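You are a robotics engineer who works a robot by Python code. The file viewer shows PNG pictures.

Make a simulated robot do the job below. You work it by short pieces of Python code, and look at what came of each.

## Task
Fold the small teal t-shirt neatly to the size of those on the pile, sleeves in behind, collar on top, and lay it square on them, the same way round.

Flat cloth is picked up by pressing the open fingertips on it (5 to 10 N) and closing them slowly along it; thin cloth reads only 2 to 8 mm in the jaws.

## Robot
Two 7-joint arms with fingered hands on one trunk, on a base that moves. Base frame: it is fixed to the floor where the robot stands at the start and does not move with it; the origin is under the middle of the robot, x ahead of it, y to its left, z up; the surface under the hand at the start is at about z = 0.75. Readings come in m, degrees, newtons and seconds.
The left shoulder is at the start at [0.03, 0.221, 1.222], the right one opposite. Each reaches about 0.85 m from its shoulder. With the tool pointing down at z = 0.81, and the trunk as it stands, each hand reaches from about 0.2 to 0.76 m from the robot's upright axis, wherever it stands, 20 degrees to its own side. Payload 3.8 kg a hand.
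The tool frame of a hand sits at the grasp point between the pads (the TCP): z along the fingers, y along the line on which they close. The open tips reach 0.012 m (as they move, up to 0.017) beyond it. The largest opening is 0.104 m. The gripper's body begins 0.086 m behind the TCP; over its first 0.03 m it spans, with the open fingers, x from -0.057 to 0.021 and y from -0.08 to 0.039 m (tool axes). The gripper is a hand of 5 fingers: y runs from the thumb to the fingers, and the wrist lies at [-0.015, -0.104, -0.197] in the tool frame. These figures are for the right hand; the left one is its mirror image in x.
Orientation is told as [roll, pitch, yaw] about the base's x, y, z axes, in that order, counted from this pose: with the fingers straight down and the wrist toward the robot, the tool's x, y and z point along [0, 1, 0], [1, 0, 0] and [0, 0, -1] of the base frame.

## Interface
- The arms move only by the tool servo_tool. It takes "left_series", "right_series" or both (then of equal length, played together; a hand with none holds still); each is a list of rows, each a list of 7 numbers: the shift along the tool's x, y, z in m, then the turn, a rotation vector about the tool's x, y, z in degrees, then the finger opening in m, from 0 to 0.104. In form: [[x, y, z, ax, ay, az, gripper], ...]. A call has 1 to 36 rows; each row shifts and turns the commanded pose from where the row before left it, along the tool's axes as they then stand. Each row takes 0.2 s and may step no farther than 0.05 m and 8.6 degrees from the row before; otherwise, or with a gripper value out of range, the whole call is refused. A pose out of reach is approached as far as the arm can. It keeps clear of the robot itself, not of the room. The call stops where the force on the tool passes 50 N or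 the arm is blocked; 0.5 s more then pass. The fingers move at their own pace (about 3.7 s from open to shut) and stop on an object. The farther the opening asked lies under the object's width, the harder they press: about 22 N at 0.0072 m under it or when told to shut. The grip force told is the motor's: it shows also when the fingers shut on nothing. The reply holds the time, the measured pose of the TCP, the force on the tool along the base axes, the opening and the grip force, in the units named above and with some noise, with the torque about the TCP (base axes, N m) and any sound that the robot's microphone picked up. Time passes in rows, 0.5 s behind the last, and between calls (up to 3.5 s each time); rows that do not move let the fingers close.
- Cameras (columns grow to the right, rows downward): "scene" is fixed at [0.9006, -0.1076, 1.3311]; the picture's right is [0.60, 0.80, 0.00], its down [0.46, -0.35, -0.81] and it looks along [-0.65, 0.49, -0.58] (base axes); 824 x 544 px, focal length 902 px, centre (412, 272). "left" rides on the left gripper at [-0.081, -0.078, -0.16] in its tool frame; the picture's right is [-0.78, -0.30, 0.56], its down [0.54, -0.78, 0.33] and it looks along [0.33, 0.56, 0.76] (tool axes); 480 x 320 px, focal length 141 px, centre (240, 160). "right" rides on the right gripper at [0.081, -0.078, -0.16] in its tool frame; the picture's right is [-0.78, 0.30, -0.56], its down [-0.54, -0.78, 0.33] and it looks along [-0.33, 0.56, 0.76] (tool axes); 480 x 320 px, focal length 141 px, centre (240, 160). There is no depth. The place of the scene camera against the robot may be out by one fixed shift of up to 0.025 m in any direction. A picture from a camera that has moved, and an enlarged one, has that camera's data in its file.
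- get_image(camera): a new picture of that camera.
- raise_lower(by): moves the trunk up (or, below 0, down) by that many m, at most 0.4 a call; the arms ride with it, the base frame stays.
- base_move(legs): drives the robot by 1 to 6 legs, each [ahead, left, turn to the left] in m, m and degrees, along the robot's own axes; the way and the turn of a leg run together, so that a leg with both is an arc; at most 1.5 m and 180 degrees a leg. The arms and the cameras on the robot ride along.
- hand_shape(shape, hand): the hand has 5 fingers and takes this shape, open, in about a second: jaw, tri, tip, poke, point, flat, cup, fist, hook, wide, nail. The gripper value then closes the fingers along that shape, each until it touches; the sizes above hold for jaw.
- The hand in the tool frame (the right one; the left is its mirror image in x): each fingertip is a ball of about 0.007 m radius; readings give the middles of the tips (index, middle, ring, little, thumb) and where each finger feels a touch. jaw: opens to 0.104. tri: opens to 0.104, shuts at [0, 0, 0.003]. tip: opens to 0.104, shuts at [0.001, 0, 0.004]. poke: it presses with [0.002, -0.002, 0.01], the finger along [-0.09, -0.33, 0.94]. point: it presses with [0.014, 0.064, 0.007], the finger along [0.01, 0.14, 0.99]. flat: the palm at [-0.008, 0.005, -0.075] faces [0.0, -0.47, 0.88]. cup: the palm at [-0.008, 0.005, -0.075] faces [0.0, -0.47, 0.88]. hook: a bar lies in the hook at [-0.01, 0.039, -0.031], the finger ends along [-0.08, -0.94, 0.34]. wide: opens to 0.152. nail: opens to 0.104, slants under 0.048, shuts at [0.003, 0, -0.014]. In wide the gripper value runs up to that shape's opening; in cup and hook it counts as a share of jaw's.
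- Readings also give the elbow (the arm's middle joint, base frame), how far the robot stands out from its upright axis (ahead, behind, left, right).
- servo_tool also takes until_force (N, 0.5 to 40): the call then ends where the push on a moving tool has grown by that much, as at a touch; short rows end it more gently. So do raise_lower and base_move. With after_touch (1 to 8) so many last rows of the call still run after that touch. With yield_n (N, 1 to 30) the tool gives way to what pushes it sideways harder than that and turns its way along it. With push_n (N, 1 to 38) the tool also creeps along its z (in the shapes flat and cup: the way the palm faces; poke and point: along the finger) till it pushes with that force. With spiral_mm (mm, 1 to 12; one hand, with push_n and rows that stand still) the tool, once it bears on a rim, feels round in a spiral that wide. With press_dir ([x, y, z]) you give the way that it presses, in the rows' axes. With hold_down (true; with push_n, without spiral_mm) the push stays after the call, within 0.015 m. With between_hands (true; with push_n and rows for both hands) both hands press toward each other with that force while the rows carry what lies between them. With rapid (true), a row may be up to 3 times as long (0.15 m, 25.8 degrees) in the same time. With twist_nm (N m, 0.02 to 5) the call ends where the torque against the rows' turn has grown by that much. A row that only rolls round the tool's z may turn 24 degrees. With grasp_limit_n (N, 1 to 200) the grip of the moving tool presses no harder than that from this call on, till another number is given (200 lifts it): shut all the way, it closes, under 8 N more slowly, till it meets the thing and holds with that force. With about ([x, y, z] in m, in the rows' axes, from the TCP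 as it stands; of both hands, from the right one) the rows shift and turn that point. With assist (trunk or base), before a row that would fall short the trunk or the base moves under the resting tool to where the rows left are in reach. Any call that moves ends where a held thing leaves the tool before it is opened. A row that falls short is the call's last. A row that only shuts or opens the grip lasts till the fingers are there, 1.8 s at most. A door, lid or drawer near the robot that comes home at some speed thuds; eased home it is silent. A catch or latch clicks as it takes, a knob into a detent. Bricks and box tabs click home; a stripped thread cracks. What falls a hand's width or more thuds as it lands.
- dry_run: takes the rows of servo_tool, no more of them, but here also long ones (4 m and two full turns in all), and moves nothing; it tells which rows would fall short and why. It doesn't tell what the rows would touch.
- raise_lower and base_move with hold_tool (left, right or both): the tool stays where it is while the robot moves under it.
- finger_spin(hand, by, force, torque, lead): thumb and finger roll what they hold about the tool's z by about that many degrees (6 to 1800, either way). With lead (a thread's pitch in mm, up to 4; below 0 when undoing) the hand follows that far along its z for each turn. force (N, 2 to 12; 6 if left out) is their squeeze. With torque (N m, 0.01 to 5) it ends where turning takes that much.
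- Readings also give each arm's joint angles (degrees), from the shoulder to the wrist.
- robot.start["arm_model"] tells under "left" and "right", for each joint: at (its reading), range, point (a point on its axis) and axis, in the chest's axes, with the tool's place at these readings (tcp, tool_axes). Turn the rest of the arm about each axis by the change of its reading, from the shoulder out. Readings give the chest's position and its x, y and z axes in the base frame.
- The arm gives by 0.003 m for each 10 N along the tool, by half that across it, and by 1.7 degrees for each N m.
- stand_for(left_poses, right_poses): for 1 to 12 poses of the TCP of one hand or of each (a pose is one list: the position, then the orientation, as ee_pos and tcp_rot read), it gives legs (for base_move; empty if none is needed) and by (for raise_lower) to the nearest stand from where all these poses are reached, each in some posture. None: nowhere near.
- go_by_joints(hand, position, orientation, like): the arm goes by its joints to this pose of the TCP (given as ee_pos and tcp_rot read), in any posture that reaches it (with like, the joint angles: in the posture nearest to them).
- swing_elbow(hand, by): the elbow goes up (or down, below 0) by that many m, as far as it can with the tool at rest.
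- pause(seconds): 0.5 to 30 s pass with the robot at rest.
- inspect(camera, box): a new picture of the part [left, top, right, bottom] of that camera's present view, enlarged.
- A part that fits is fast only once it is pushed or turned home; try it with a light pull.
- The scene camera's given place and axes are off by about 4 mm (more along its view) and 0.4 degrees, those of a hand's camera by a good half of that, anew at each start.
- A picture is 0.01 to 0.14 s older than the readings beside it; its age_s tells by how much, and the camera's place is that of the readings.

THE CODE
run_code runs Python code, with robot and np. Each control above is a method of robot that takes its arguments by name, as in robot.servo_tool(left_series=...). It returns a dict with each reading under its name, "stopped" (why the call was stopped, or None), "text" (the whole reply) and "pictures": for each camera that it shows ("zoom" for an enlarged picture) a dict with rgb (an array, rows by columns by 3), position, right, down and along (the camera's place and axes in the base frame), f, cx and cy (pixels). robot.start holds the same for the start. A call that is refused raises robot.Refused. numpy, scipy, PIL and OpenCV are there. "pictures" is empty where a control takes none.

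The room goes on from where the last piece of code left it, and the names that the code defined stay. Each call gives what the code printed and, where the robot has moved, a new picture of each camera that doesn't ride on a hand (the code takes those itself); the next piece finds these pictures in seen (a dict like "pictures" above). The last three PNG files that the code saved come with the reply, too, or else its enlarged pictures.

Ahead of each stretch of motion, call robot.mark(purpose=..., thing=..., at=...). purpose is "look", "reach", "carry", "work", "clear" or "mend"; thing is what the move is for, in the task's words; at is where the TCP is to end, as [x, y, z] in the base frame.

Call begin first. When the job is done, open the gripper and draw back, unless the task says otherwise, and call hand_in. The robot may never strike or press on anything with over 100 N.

Request:
begin()

```text
The code runs in /workdir/runs/start0.
clock: 0.0
left_ee_pos: [0.4177, 0.4385, 1.0353]
left_tcp_rot: [0.1, -0.1, 0.5]
left_contact_force: [0.0, 0.0, 0.0]
left_moment: [0.0, 0.0, 0.0]
left_finger_gap: 0.1037
left_gripper_force: 0.1
left_shape: jaw
left_fingertips: [[-0.0057, 0.0585, 0.0032], [0.0107, 0.0589, 0.0041], [0.0276, 0.06, -0.0002], [0.0428, 0.0569, -0.0189], [0.0, -0.0593, 0.0017]]
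left_joint angles: [2.0, 47.5, 31.2, 119.4, 54.4, -92.6, 3.6]
left_elbow: [0.0489, 0.4469, 1.036]
right_ee_pos: [0.4279, -0.0262, 1.0186]
right_tcp_rot: [-0.2, 0.6, 0.0]
right_contact_force: [0.0, 0.0, 0.0]
right_moment: [0.0, 0.0, 0.0]
right_finger_gap: 0.1037
right_gripper_force: 0.0
right_shape: jaw
right_fingertips: [[0.006, 0.0579, 0.0025], [-0.01, 0.0587, 0.0041], [-0.0277, 0.0584, 0.0004], [-0.0422, 0.0568, -0.0194], [0.0002, -0.0587, 0.0015]]
right_joint angles: [31.2, 1.6, -35.3, 123.6, -4.6, -115.2, 33.0]
right_elbow: [0.1851, -0.2122, 0.974]
trunk travel left (down, up): [-0.296, 0.16]
robot x, y, heading: [0.0001, -0.0002, -0.3]
stands out: [0.51, 0.32, 0.51, 0.3]
chest position: [-0.01, -0.0001, 1.2248]
chest axes: [[0.9976, 0.0, -0.069], [0.0, 1.0, -0.0001], [0.069, 0.0001, 0.9976]]
at 0 s; pictures: scene
```

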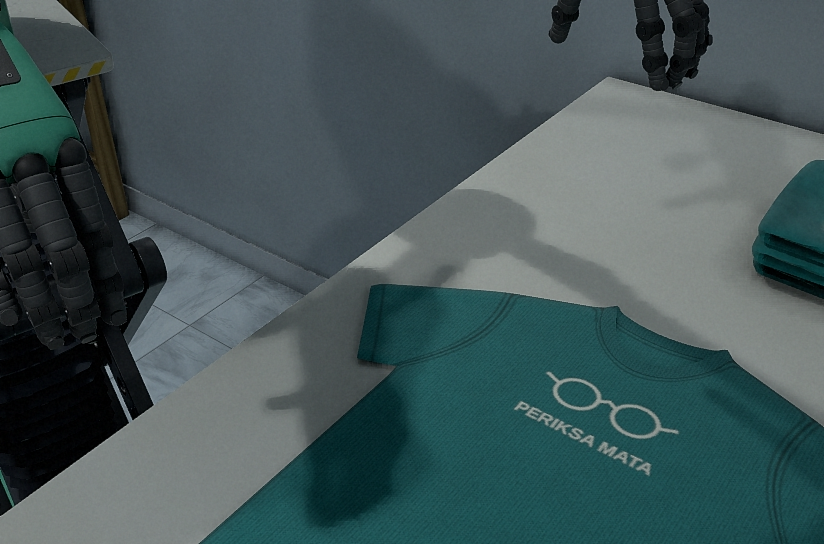

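```python
from PIL import Image
import json
print({k:(v if k not in('pictures','text') else None) for k,v in robot.start.items()})
P={}
for c in ['left','right','scene']:
    r=robot.get_image(camera=c)
    p=r['pictures'][c]; P[c]=p
    print(c,{k:v for k,v in p.items() if k!='rgb'})
    im=Image.fromarray(p['rgb'])
    if c!='scene': im=im.resize((1440,960),Image.LANCZOS)
    im.save(c+'.png')
```

```text
{'stopped': None, 'text': None, 'clock': 0.0, 'left_ee_pos': [0.4177, 0.4385, 1.0353], 'left_tcp_rot': [0.1, -0.1, 0.5], 'left_contact_force': [0.0, 0.0, 0.0], 'left_moment': [0.0, 0.0, 0.0], 'left_finger_gap': 0.1037, 'left_gripper_force': 0.1, 'left_shape': 'jaw', 'left_fingertips': [[-0.0057, 0.0585, 0.0032], [0.0107, 0.0589, 0.0041], [0.0276, 0.06, -0.0002], [0.0428, 0.0569, -0.0189], [0.0, -0.0593, 0.0017]], 'left_joint angles': [2.0, 47.5, 31.2, 119.4, 54.4, -92.6, 3.6], 'left_elbow': [0.0489, 0.4469, 1.036], 'right_ee_pos': [0.4279, -0.0262, 1.0186], 'right_tcp_rot': [-0.2, 0.6, 0.0], 'right_contact_force': [0.0, 0.0, 0.0], 'right_moment': [0.0, 0.0, 0.0], 'right_finger_gap': 0.1037, 'right_gripper_force': 0.0, 'right_shape': 'jaw', 'right_fingertips': [[0.006, 0.0579, 0.0025], [-0.01, 0.0587, 0.0041], [-0.0277, 0.0584, 0.0004], [-0.0422, 0.0568, -0.0194], [0.0002, -0.0587, 0.0015]], 'right_joint angles': [31.2, 1.6, -35.3, 123.6, -4.6, -115.2, 33.0], 'right_elbow': [0.1851, -0.2122, 0.974], 'trunk travel left (down, up)': [-0.296, 0.16], 'robot x, y, heading': [0.0001, -0.0002, -0.3], 'stands out': [0.51, 0.32, 0.51, 0.3], 'chest position': [-0.01, -0.0001, 1.2248], 'chest axes': [[0.9976, 0.0, -0.069], [0.0, 1.0, -0.0001], [0.069, 0.0001, 0.9976]], 'pictures': None, 'arm_model': {'left': {'at': [1.98, 47.51, 31.18, 119.42, 54.37, -92.64, 3.57], 'range': [[-66.0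, 170.0], [-23.0, 147.0], [-147.0, 147.0], [2.0, 144.0], [-164.0, 164.0], [-115.0, 115.0], [-172.0, 172.0]], 'point': [[0.0398, 0.1519, 0.0003], [0.0398, 0.221, 0.0003], [0.0418, 0.2856, -0.0589], [0.0715, 0.4467, -0.1847], [0.1601, 0.4647, -0.1237], [0.3211, 0.4518, 0.0301], [0.3572, 0.4522, -0.0113]], 'axis': [[0.0, -1.0, -0.0001], [0.9994, 0.0, 0.0346], [-0.0234, -0.7375, 0.675], [0.5393, -0.5778, -0.6126], [-0.7218, 0.0577, -0.6897], [-0.0386, -0.9983, -0.0432], [-0.6571, -0.0072, 0.7538]], 'slides': [False, False, False, False, False, False, False], 'tcp': [0.4394, 0.4382, -0.1592], 'tool_axes': [[-0.0084, 1.0, 0.0022], [0.9974, 0.0082, 0.0712], [0.0712, 0.0028, -0.9975]]}, 'right': {'at': [31.21, 1.56, -35.3, 123.63, -4.61, -115.24, 33.0], 'range': [[-66.0, 170.0], [-23.0, 147.0], [-147.0, 147.0], [2.0, 144.0], [-164.0, 164.0], [-115.0, 115.0], [-172.0, 172.0]], 'point': [[0.0398, -0.1522, 0.0002], [0.0398, -0.2212, 0.0002], [0.0852, -0.2236, -0.0747], [0.212, -0.2121, -0.2373], [0.2679, -0.1512, -0.1662], [0.335, -0.0406, 0.0155], [0.3707, -0.0408, -0.0264]], 'axis': [[0.0, -1.0, -0.0001], [-0.8552, 0.0001, -0.5183], [0.5181, -0.0271, -0.8549], [0.4827, -0.8159, 0.3184], [0.3009, 0.4959, 0.8146], [0.4151, -0.8371, 0.3563], [0.6483, -0.0026, -0.7614]], 'slides': [False, False, False, False, False, False, False], 'tcp': [0.451, -0.0263, -0.1752], 'tool_axes': [[-0.0005, 1.0, -0.0039], [0.9982, 0.0007, 0.0595], [0.0595, -0.0038, -0.9982]]}}}
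left {'position': array([0.3402, 0.3575, 1.1957]), 'right': array([-0.2881, -0.7765, -0.5605]), 'down': array([-0.7803,  0.5296, -0.3327]), 'along': array([ 0.5551,  0.3414, -0.7585]), 'f': 140.6, 'cx': 240.0, 'cy': 160.0, 'age_s': 0.12}
right {'position': array([0.3518, 0.0542, 1.1782]), 'right': array([ 0.3015, -0.7742,  0.5564]), 'down': array([-0.7792, -0.5364, -0.3241]), 'along': array([ 0.5495, -0.3359, -0.765 ]), 'f': 140.6, 'cx': 240.0, 'cy': 160.0, 'age_s': 0.116}
scene {'position': array([ 0.9006, -0.1076,  1.3311]), 'right': array([0.6004, 0.7997, 0.    ]), 'down': array([ 0.4648, -0.349 , -0.8137]), 'along': array([-0.6507,  0.4885, -0.5813]), 'f': 901.7, 'cx': 412.0, 'cy': 272.0, 'age_s': 0.111}
at 0 s; pictures: left.png, right.png, scene.png
```

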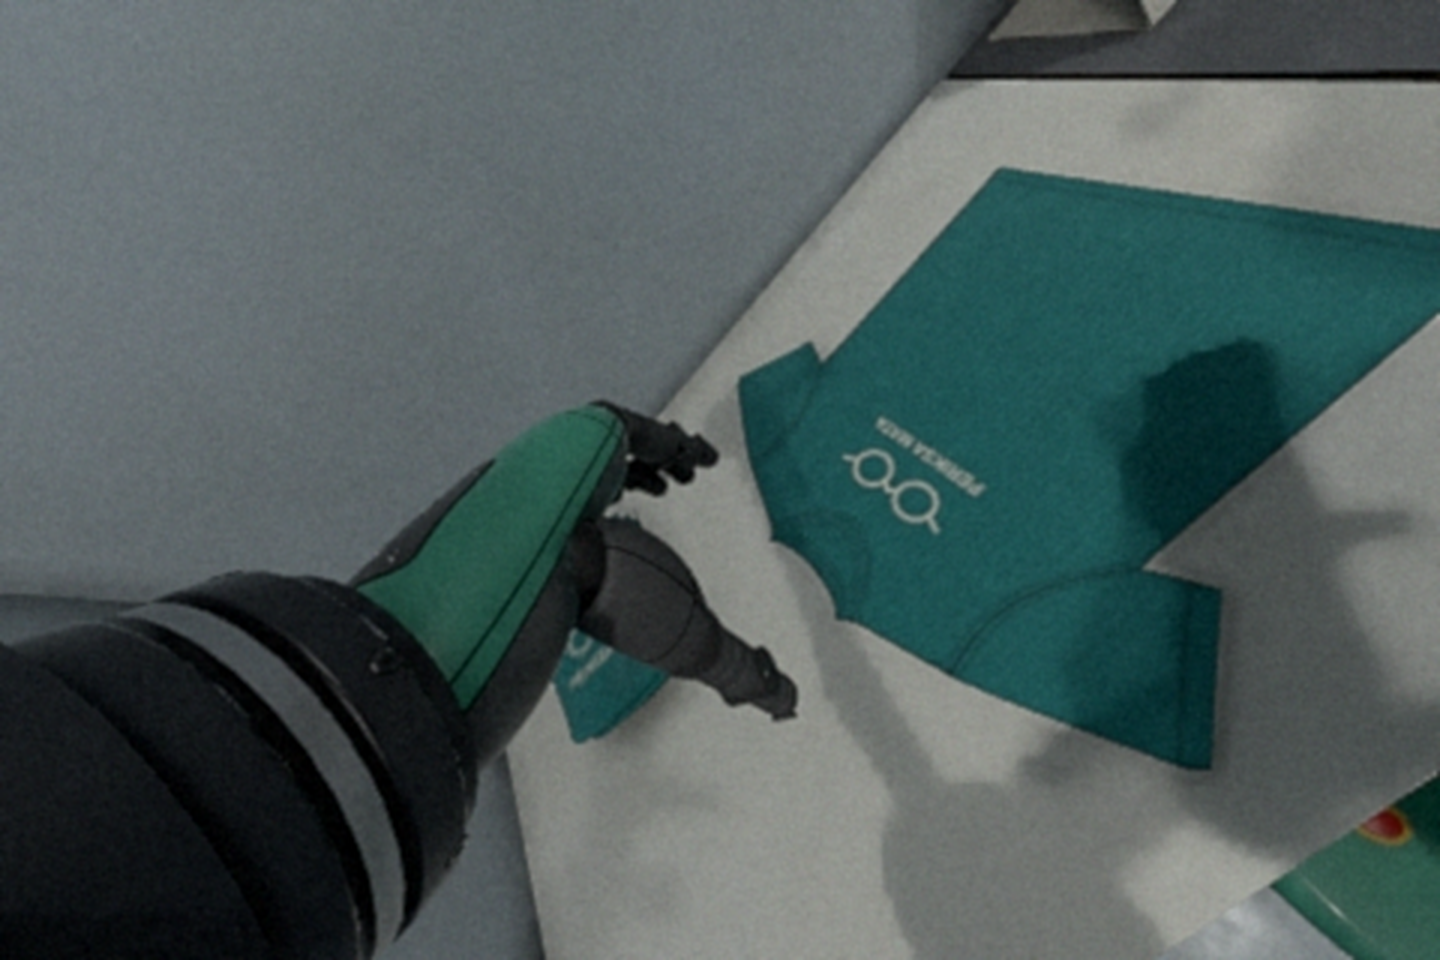

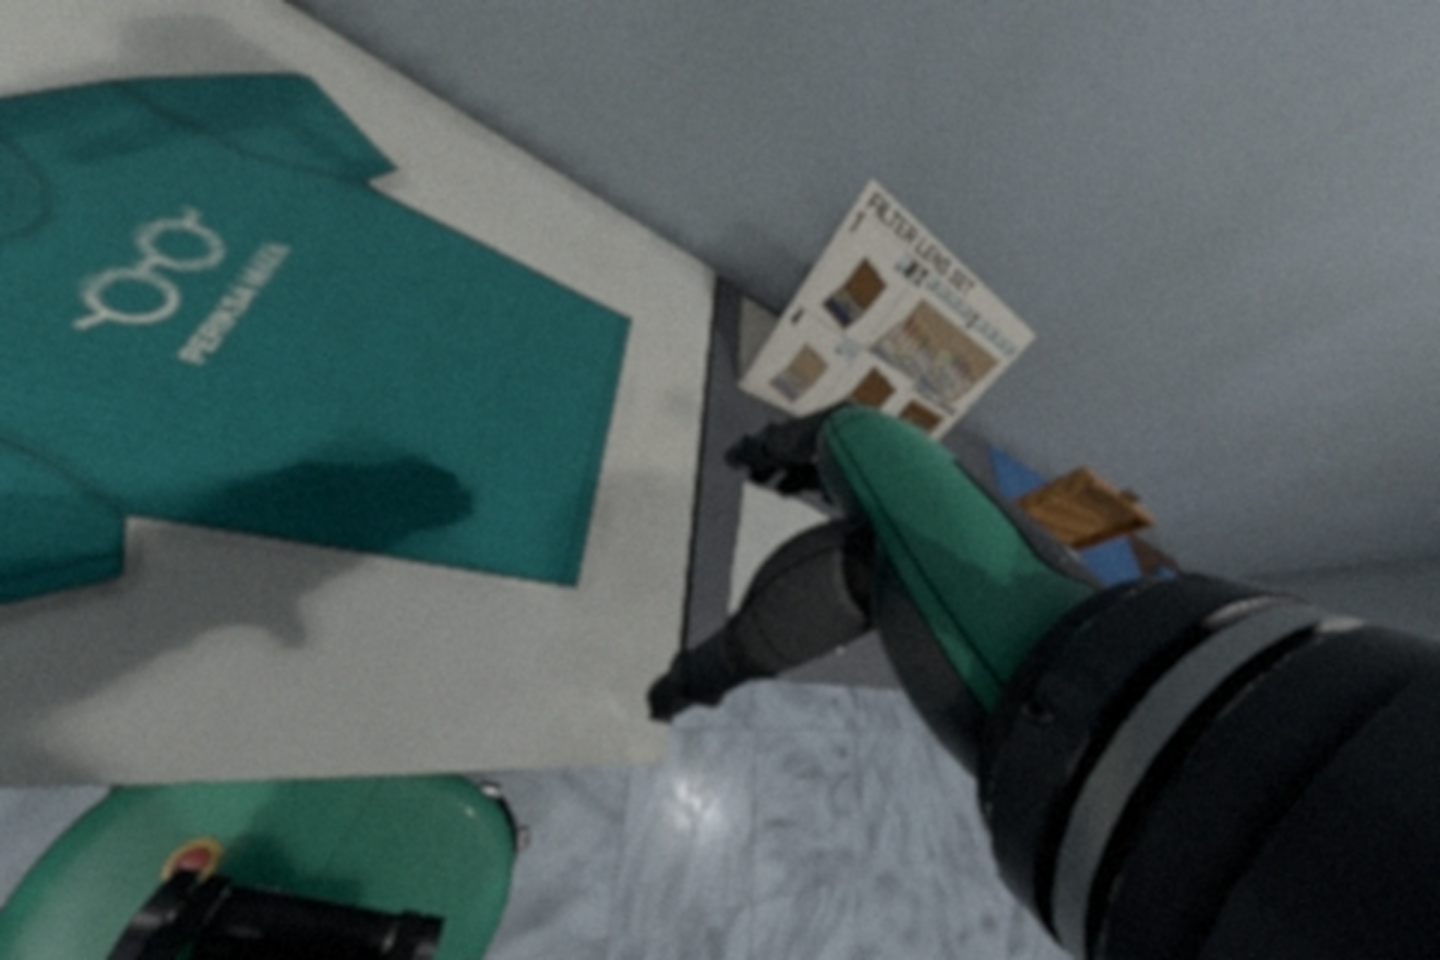

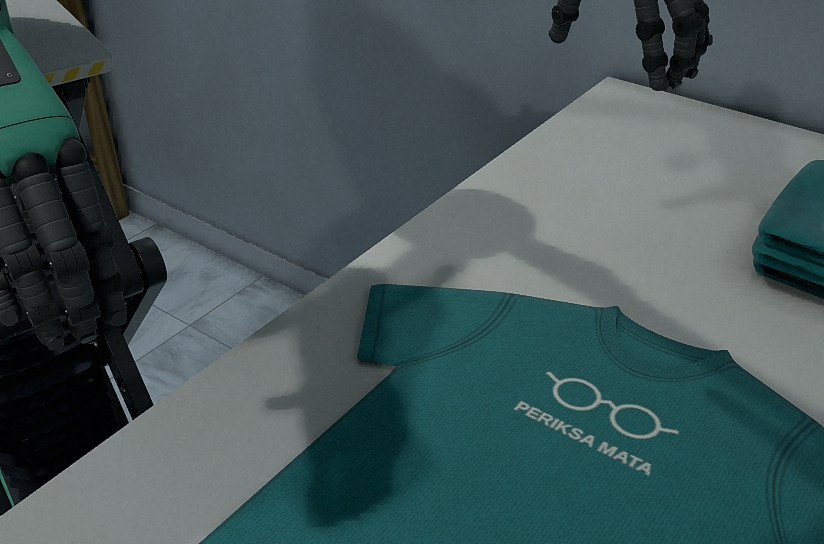

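```python
import cv2
from PIL import ImageDraw
def ray(p,u,v):
    d=np.array(p['along'])+np.array(p['right'])*(u-p['cx'])/p['f']+np.array(p['down'])*(v-p['cy'])/p['f']
    return d
def bp(p,u,v,z=0.75):
    d=ray(p,u,v); o=np.array(p['position']); return o+d*(z-o[2])/d[2]
def proj(p,X):
    X=np.asarray(X,float)-np.array(p['position'])
    a=X@np.array(p['along'])
    return np.stack([p['cx']+p['f']*(X@np.array(p['right']))/a, p['cy']+p['f']*(X@np.array(p['down']))/a],-1),a
def ortho(p,z=0.75,xr=(0.15,1.05),yr=(-0.4,0.9),s=1000,grid=True,name=None,gain=1.5,step=0.1):
    xs=xr[1]-np.arange(int((xr[1]-xr[0])*s))/s; ys=yr[1]-np.arange(int((yr[1]-yr[0])*s))/s
    X,Y=np.meshgrid(xs,ys,indexing='ij')
    uv,a=proj(p,np.stack([X,Y,np.full_like(X,z)],-1))
    uv[a<=0]=-10
    im=cv2.remap(p['rgb'],uv[...,0].astype(np.float32),uv[...,1].astype(np.float32),cv2.INTER_CUBIC)
    im=Image.fromarray(np.clip(im*gain,0,255).astype(np.uint8))
    if grid:
        d=ImageDraw.Draw(im,'RGBA')
        for x in np.arange(np.ceil(xr[0]/step)*step,xr[1],step):
            d.line([(0,(xr[1]-x)*s),(im.width,(xr[1]-x)*s)],fill=(255,255,0,70)); d.text((2,(xr[1]-x)*s),'%.2f'%x,fill=(255,0,0))
        for y in np.arange(np.ceil(yr[0]/step)*step,yr[1],step):
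            d.line([((yr[1]-y)*s,0),((yr[1]-y)*s,im.height)],fill=(255,255,0,70)); d.text(((yr[1]-y)*s+2,2),'%.2f'%y,fill=(255,0,0))
    if name: im.save(name)
    return im
for c in P: ortho(P[c],name='o_'+c+'.png')
```

```text
at 0 s; pictures: o_left.png, o_right.png, o_scene.png
```

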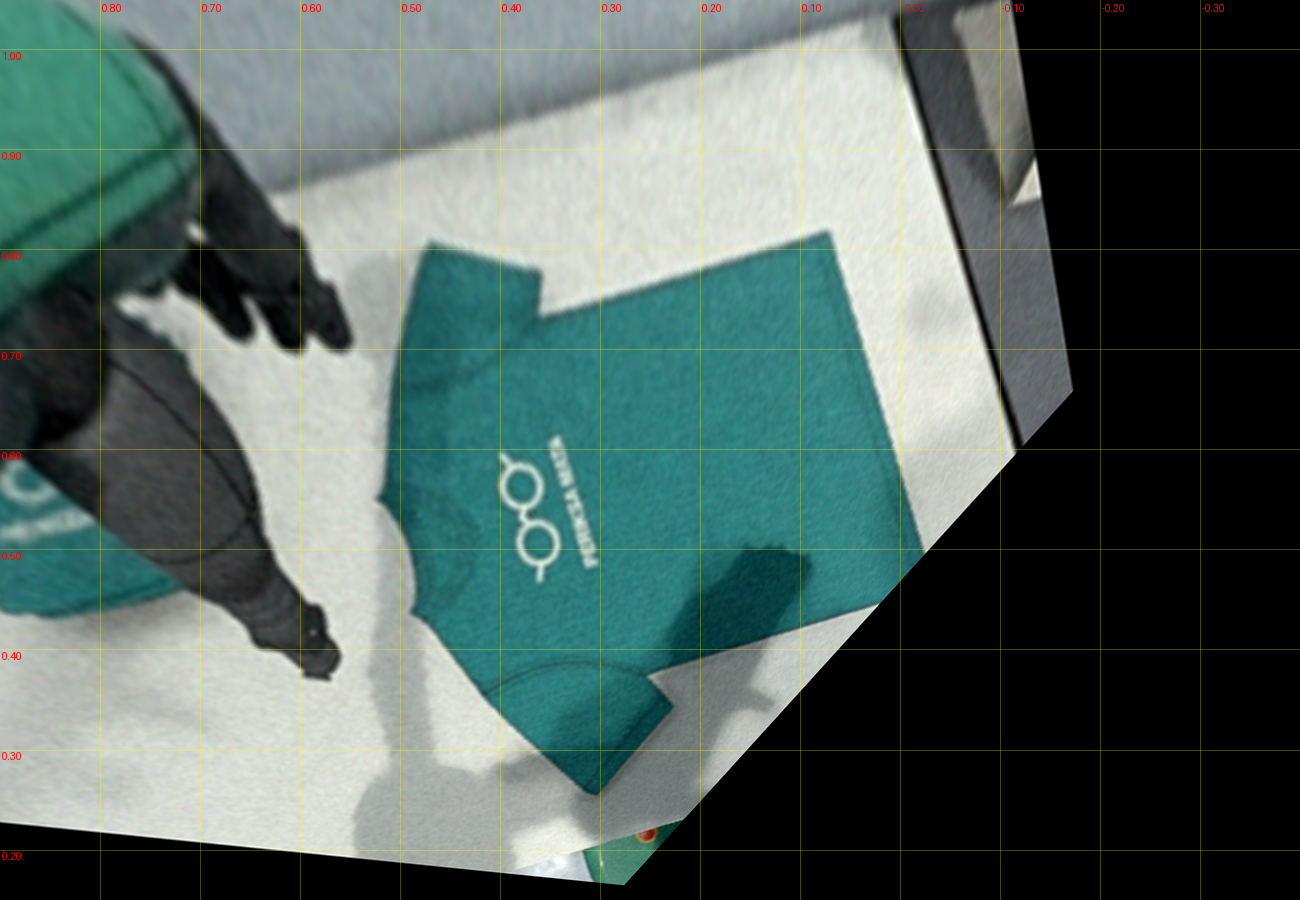

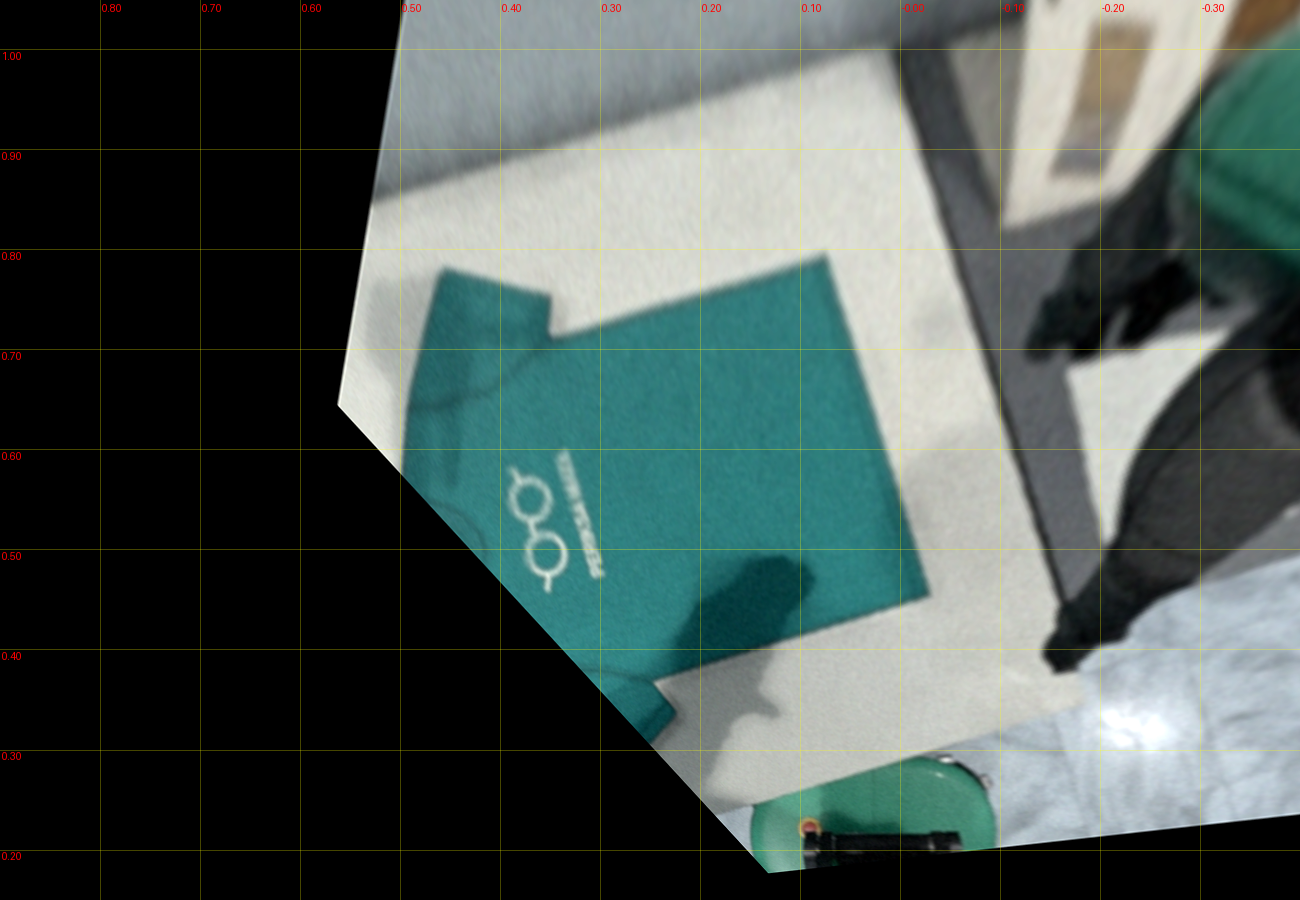

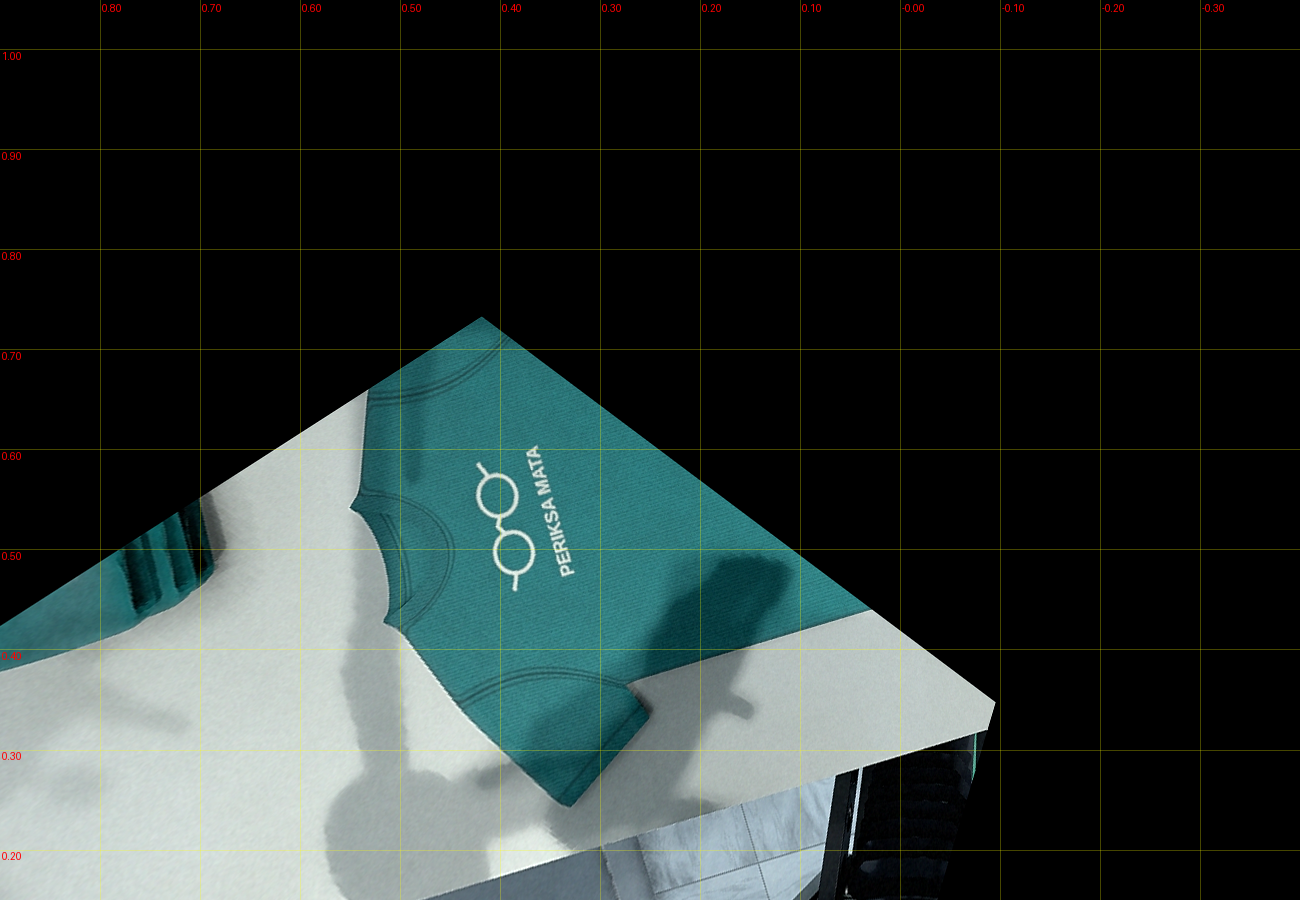

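```python
z1=robot.inspect(camera='scene',box=[684,140,824,320])['pictures']['zoom']; Image.fromarray(np.clip(z1['rgb']*1.6,0,255).astype(np.uint8)).save('z1.png')
z2=robot.inspect(camera='scene',box=[340,260,780,500])['pictures']['zoom']; Image.fromarray(np.clip(z2['rgb']*1.6,0,255).astype(np.uint8)).save('z2.png')
z3=robot.inspect(camera='left',box=[165,190,245,260])['pictures']['zoom']; Image.fromarray(np.clip(z3['rgb']*1.6,0,255).astype(np.uint8)).save('z3.png')
for z in(z1,z2,z3): print(z['rgb'].shape,z['f'],z['cx'],z['cy'])
```

```text
(544, 824, 3) 2725.2 -421.2 398.9
(544, 824, 3) 1688.7 134.8 69.7
(320, 480, 3) 642.9 400.0 -137.1
at 0 s; pictures: z1.png, z2.png, z3.png
```

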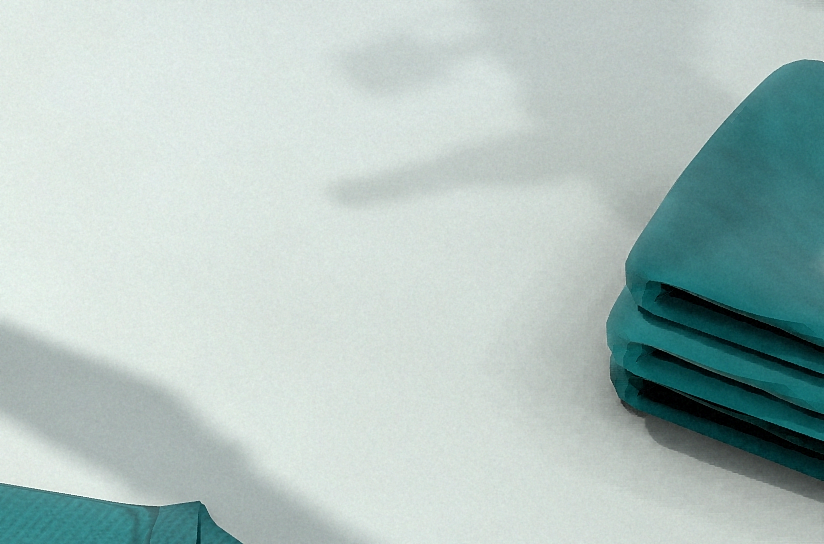

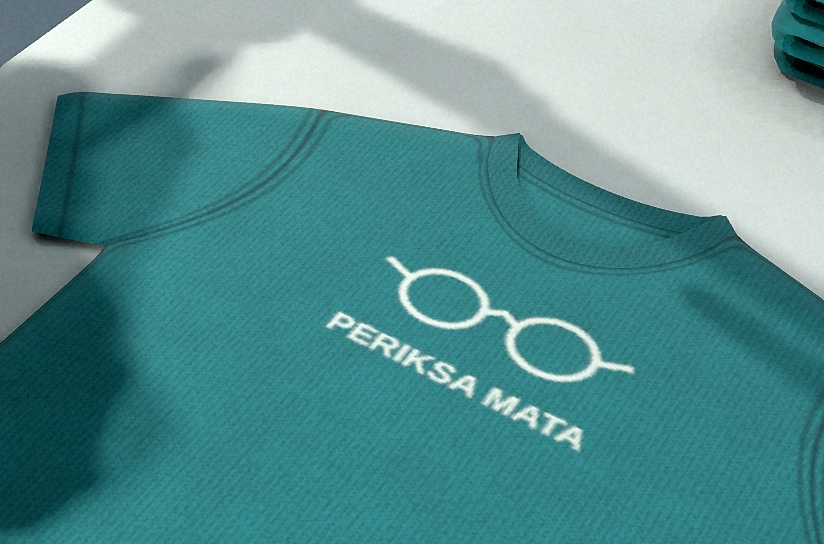

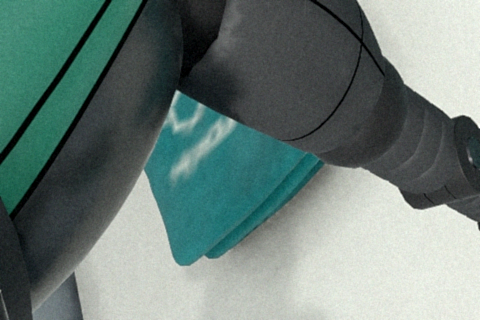

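```python
def hires(cam,box=None,n=3):
    # tile the camera's view with enlarged pictures
    W,H=(824,544) if cam=='scene' else (480,320)
    if box is None: box=[0,0,W,H]
    tw,th=W/n,H/n
    out=[]
    nx=int(np.ceil((box[2]-box[0])/tw-1e-6)); ny=int(np.ceil((box[3]-box[1])/th-1e-6))
    for i in range(nx):
        for j in range(ny):
            l=min(box[0]+i*tw,W-tw); t=min(box[1]+j*th,H-th)
            out.append(robot.inspect(camera=cam,box=[int(round(l)),int(round(t)),int(round(l+tw)),int(round(t+th))])['pictures']['zoom'])
    # stitch
    p0=out[0]; f=p0['f']; f0=901.7 if cam=='scene' else 140.6; k=f/f0
    Wb,Hb=int(W*k),int(H*k); cx,cy=W/2*k,H/2*k
    big=np.zeros((Hb,Wb,3),np.uint8)
    for p in out:
        sc=f/p['f']
        M=np.array([[sc,0,cx-p['cx']*sc],[0,sc,cy-p['cy']*sc]])
        w=cv2.warpAffine(p['rgb'],M,(Wb,Hb),borderMode=cv2.BORDER_REPLICATE)
        m=cv2.warpAffine(np.ones(p['rgb'].shape[:2],np.uint8),M,(Wb,Hb),flags=cv2.INTER_NEAREST)>0
        big[m]=w[m]
    q=dict(p0); q.update(rgb=big,cx=cx,cy=cy,f=f); return q
HL=hires('left'); HR=hires('right')
def save(p,name,gain=1.4): Image.fromarray(np.clip(p['rgb']*gain,0,255).astype(np.uint8)).save(name)
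save(HL,'hl.png'); save(HR,'hr.png'); print(HL['rgb'].shape,HL['f'])
```

```text
(957, 1435, 3) 420.6
at 0 s; pictures: hl.png, hr.png
```

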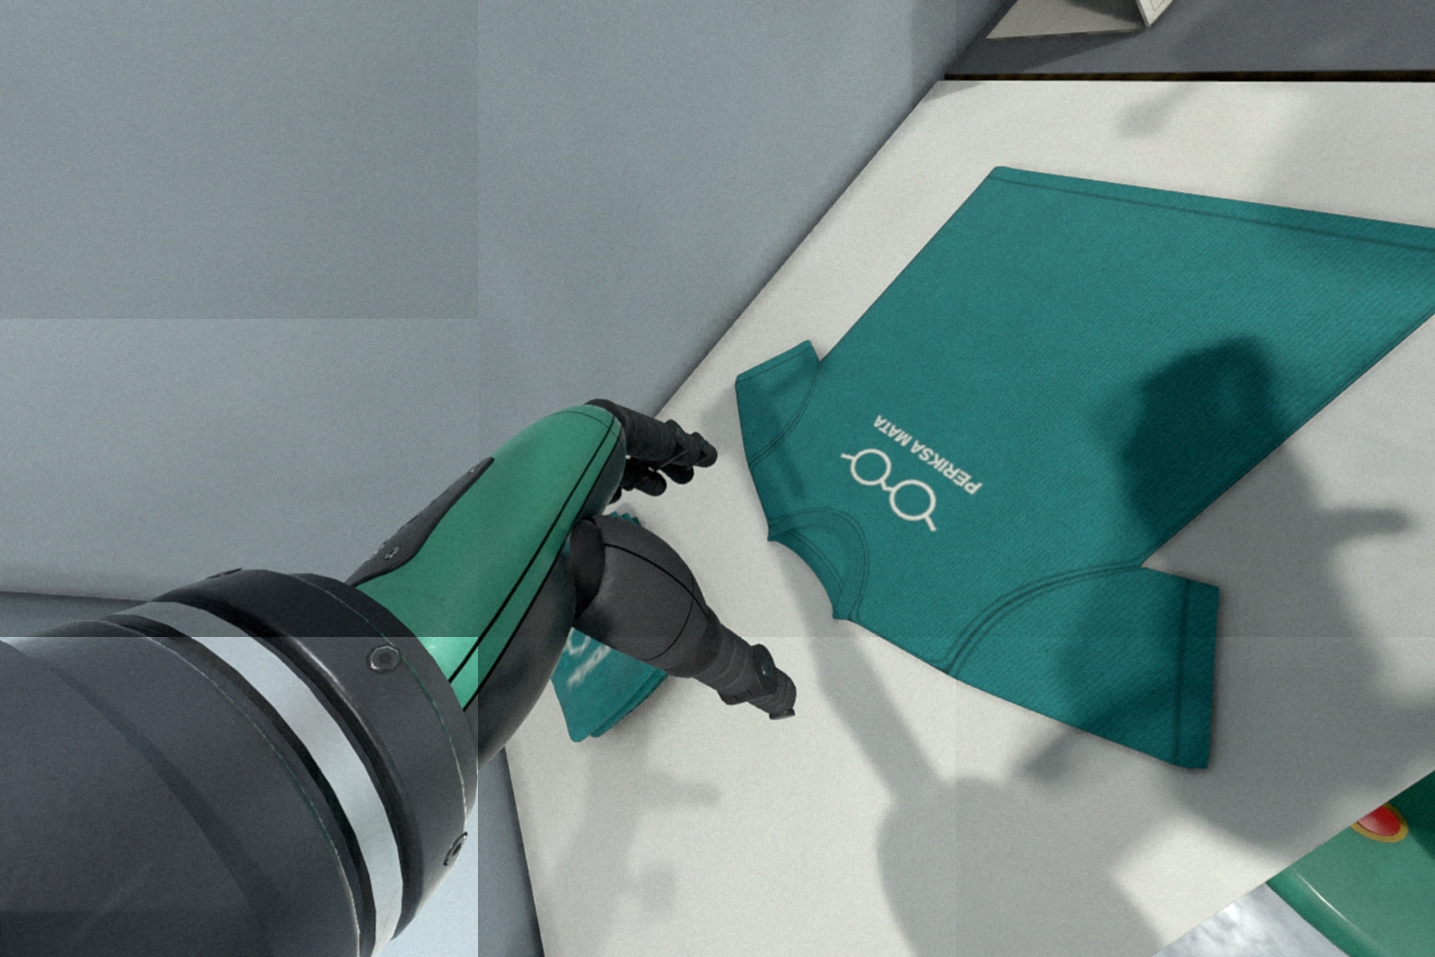

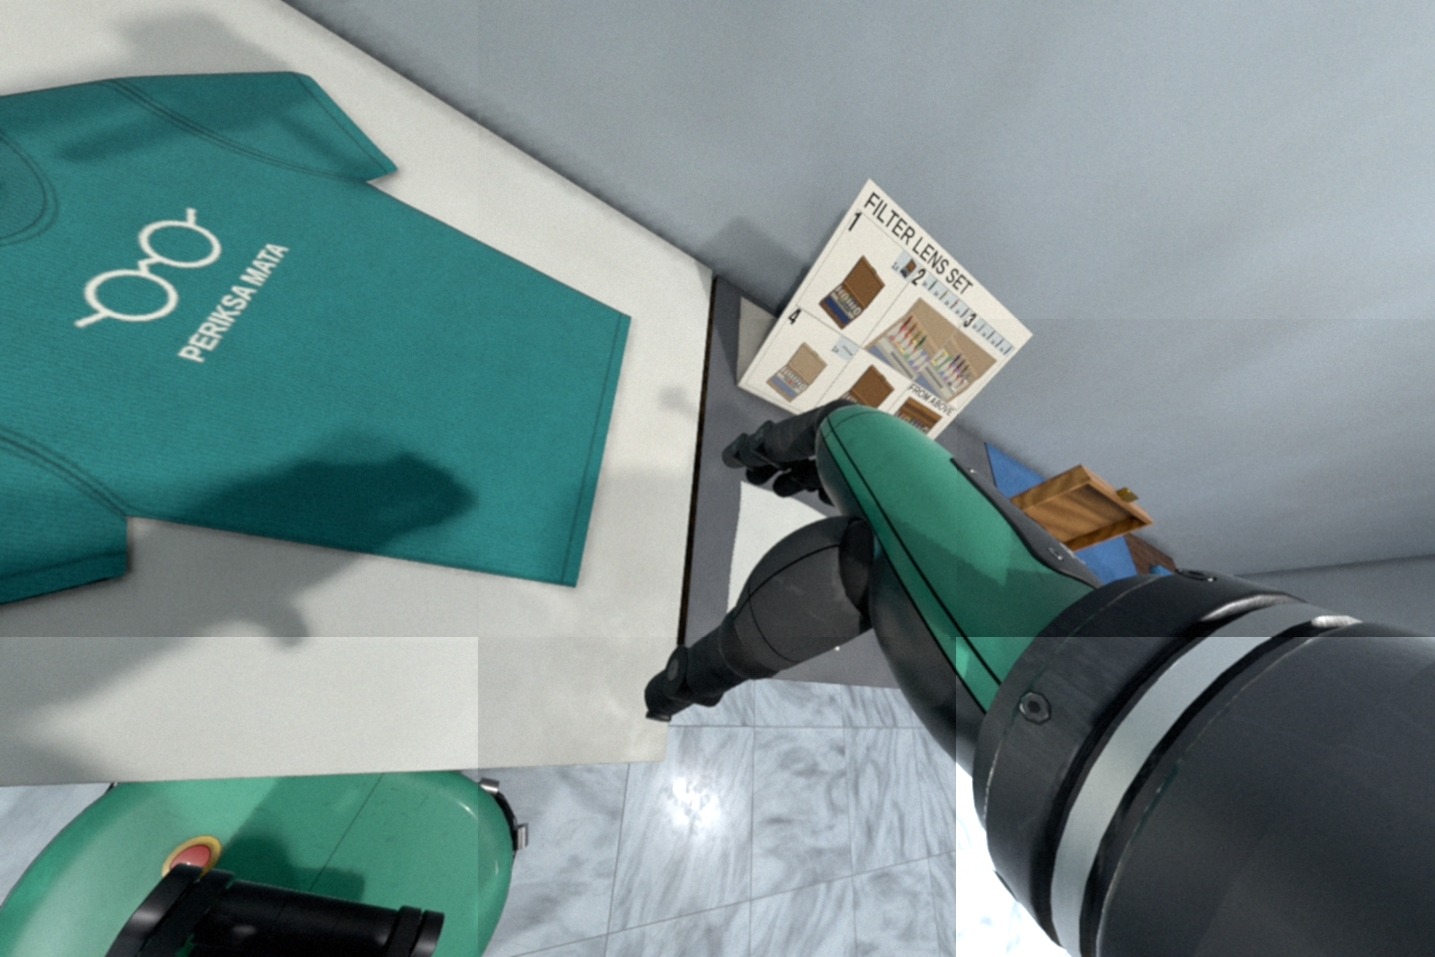

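```python
def tri(obs):
    A=np.zeros((3,3));b=np.zeros(3)
    for p,u,v in obs:
        d=ray(p,u,v);d/=np.linalg.norm(d);M=np.eye(3)-np.outer(d,d);A+=M;b+=M@np.array(p['position'])
    X=np.linalg.solve(A,b)
    return X,[np.round(proj(p,X)[0]-[u,v],1) for p,u,v in obs]
F={'ring1':[(913,501),(131,296),(576,394)],'ring2':[(871,468),(181,243),(635,421)],'npit':[(1143,566),(128,516),(396,366)],'nslb':[(1218,588),(128,575),(358,358)],
'fhem':[(998,166),(630,316),None],'fpit':[(820,360),(368,181),None],'fslb':[(810,340),(398,170),None],'fslt':[(736,379),(302,72),None],'tab':[(937,81),(712,270),None],
'nslt':[(1207,768),None,(373,285)],'col1':[(836,618),None,(617,306)],'col2':[(768,540),None,(728,350)],'nhem':[None,(577,586),None]}
for k,(a,b,c) in F.items():
    s=k
    if a and b: X,e=tri([(HL,*a),(HR,*b)]); s+=' tri %s %s'%(X.round(3),e)
    for p,q in((HL,a),(HR,b),(P['scene'],c)):
        s+=' | '+(str(bp(p,*q,0.755)[:2].round(3)) if q else '-')
    print(s)
print('table', bp(HR,0,786),bp(HR,663,760),bp(HR,712,270),bp(HR,282,0),bp(P['scene'],0,516),bp(P['scene'],608,77),bp(P['scene'],823,133))
```

```text
ring1 tri [0.503 0.361 0.74 ] [array([2.7, 3.6]), array([ 4.6, -4.6])] | [0.502 0.362] | [0.493 0.35 ] | [0.502 0.381]
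ring2 tri [0.56  0.379 0.739] [array([2.3, 3.1]), array([ 3.5, -4.1])] | [0.557 0.378] | [0.548 0.366] | [0.558 0.398]
npit tri [0.371 0.249 0.742] [array([3.3, 3.2]), array([ 4.2, -3.7])] | [0.372 0.252] | [0.367 0.243] | [0.371 0.271]
nslb tri [0.34  0.224 0.741] [array([3.8, 3.4]), array([ 4.2, -3.9])] | [0.343 0.228] | [0.338 0.218] | [0.339 0.249]
fhem tri [0.806 0.073 0.75 ] [array([2.7, 4.5]), array([ 2.5, -3.8])] | [0.81  0.074] | [0.793 0.073] | -
fpit tri [0.733 0.359 0.74 ] [array([2.9, 3.8]), array([ 3. , -5.4])] | [0.728 0.359] | [0.712 0.346] | -
fslb tri [0.772 0.355 0.741] [array([3.1, 4.2]), array([ 3.1, -5.9])] | [0.768 0.356] | [0.749 0.342] | -
fslt tri [0.801 0.474 0.74 ] [array([2.9, 3.7]), array([ 2.8, -6.5])] | [0.796 0.472] | [0.776 0.455] | -
tab tri [1.037 0.011 0.737] [array([2.6, 5.4]), array([ 2.8, -4.1])] | [1.025 0.02 ] | [0.996 0.013] | -
nslt | [0.255 0.305] | - | [0.25  0.328]
col1 | [0.433 0.486] | - | [0.433 0.511]
col2 | [0.545 0.522] | - | [0.547 0.545]
nhem | - | [ 0.454 -0.033] | -
table [0.23450941 0.18445157 0.75      ] [ 0.34727371 -0.1868342   0.75      ] [1.00360551 0.01301816 0.75      ] [0.84638105 0.52820962 0.75      ] [ 0.32111716 -0.08681644  0.75      ] [0.01072343 0.95014643 0.75      ] [0.32865349 1.04832371 0.75      ]
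at 0 s; pictures: none, as the robot has not moved
```

```python
th=np.radians(16.3)
U=np.array([np.cos(th),np.sin(th),0]);V=np.array([-np.sin(th),np.cos(th),0])
def T(X): X=np.asarray(X); return np.array([X[0]*U[0]+X[1]*U[1],X[0]*V[0]+X[1]*V[1]]+([X[2]] if len(X)>2 else []))
def B(u,v,z): return U*u+V*v+np.array([0,0,z])
SH=np.array([-0.002,-0.025,0.0])
def sc(p): q=dict(p); q['position']=np.array(p['position'])+SH; return q
def orthoT(p,z=0.752,ur=(0.2,1.05),vr=(-0.35,0.95),s=1000,name=None,gain=1.4,step=0.05):
    us=ur[1]-np.arange(int((ur[1]-ur[0])*s))/s; vs=vr[1]-np.arange(int((vr[1]-vr[0])*s))/s
    Uu,Vv=np.meshgrid(us,vs,indexing='ij')
    X=Uu[...,None]*U+Vv[...,None]*V+np.array([0,0,z])
    uv,a=proj(p,X); uv[a<=0]=-10
    im=cv2.remap(p['rgb'],uv[...,0].astype(np.float32),uv[...,1].astype(np.float32),cv2.INTER_CUBIC)
    im=Image.fromarray(np.clip(im*gain,0,255).astype(np.uint8))
    d=ImageDraw.Draw(im,'RGBA')
    for x in np.arange(np.ceil(ur[0]/step-1e-6)*step,ur[1],step):
        d.line([(0,(ur[1]-x)*s),(im.width,(ur[1]-x)*s)],fill=(255,255,0,60)); d.text((2,(ur[1]-x)*s),'%.2f'%x,fill=(255,0,0))
    for y in np.arange(np.ceil(vr[0]/step-1e-6)*step,vr[1],step):
        d.line([((vr[1]-y)*s,0),((vr[1]-y)*s,im.height)],fill=(255,255,0,60)); d.text(((vr[1]-y)*s+2,2),'%.2f'%y,fill=(255,0,0))
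    if name: im.save(name)
    return im
X,e=tri([(sc(z1),805,60),(z3,183,266)]); print(T(X),e)
print('bottom corner',T(bp(sc(z1),625,408,0.752)),T(bp(sc(z1),823,480,0.752)))
for zz in (0.79,0.80,0.81,0.82): print(zz,T(bp(sc(z1),628,272,zz)),T(bp(sc(z1),805,60,zz)),T(bp(z3,183,266,zz)),T(bp(HL,615,513,zz)))
orthoT(HL,name='a.png'); orthoT(HR,name='b.png')
z4=robot.inspect(camera='left',box=[180,155,240,195])['pictures']['zoom']; save(z4,'z4.png',1.6)
```

```text
[0.63898675 0.67674941 0.80893625] [array([-8.8,  7.7]), array([-5.5, -0.5])]
bottom corner [0.64788742 0.49302693 0.752     ] [0.71862055 0.49191464 0.752     ]
0.79 [0.6307182 0.5204801 0.79     ] [0.63315565 0.72379042 0.79      ] [0.64544242 0.69207541 0.79      ] [0.86515933 0.49409999 0.79      ]
0.8 [0.63431359 0.50384811 0.8       ] [0.63670599 0.70340107 0.8       ] [0.64005474 0.68112081 0.8       ] [0.8543559  0.48802525 0.8       ]
0.81 [0.63790897 0.48721611 0.81      ] [0.64025633 0.68301172 0.81      ] [0.63466705 0.67016622 0.81      ] [0.84355247 0.4819505  0.81      ]
0.82 [0.64150436 0.47058411 0.82      ] [0.64380667 0.66262237 0.82      ] [0.62927937 0.65921163 0.82      ] [0.83274903 0.47587575 0.82      ]
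at 0 s; pictures: a.png, b.png, z4.png
```

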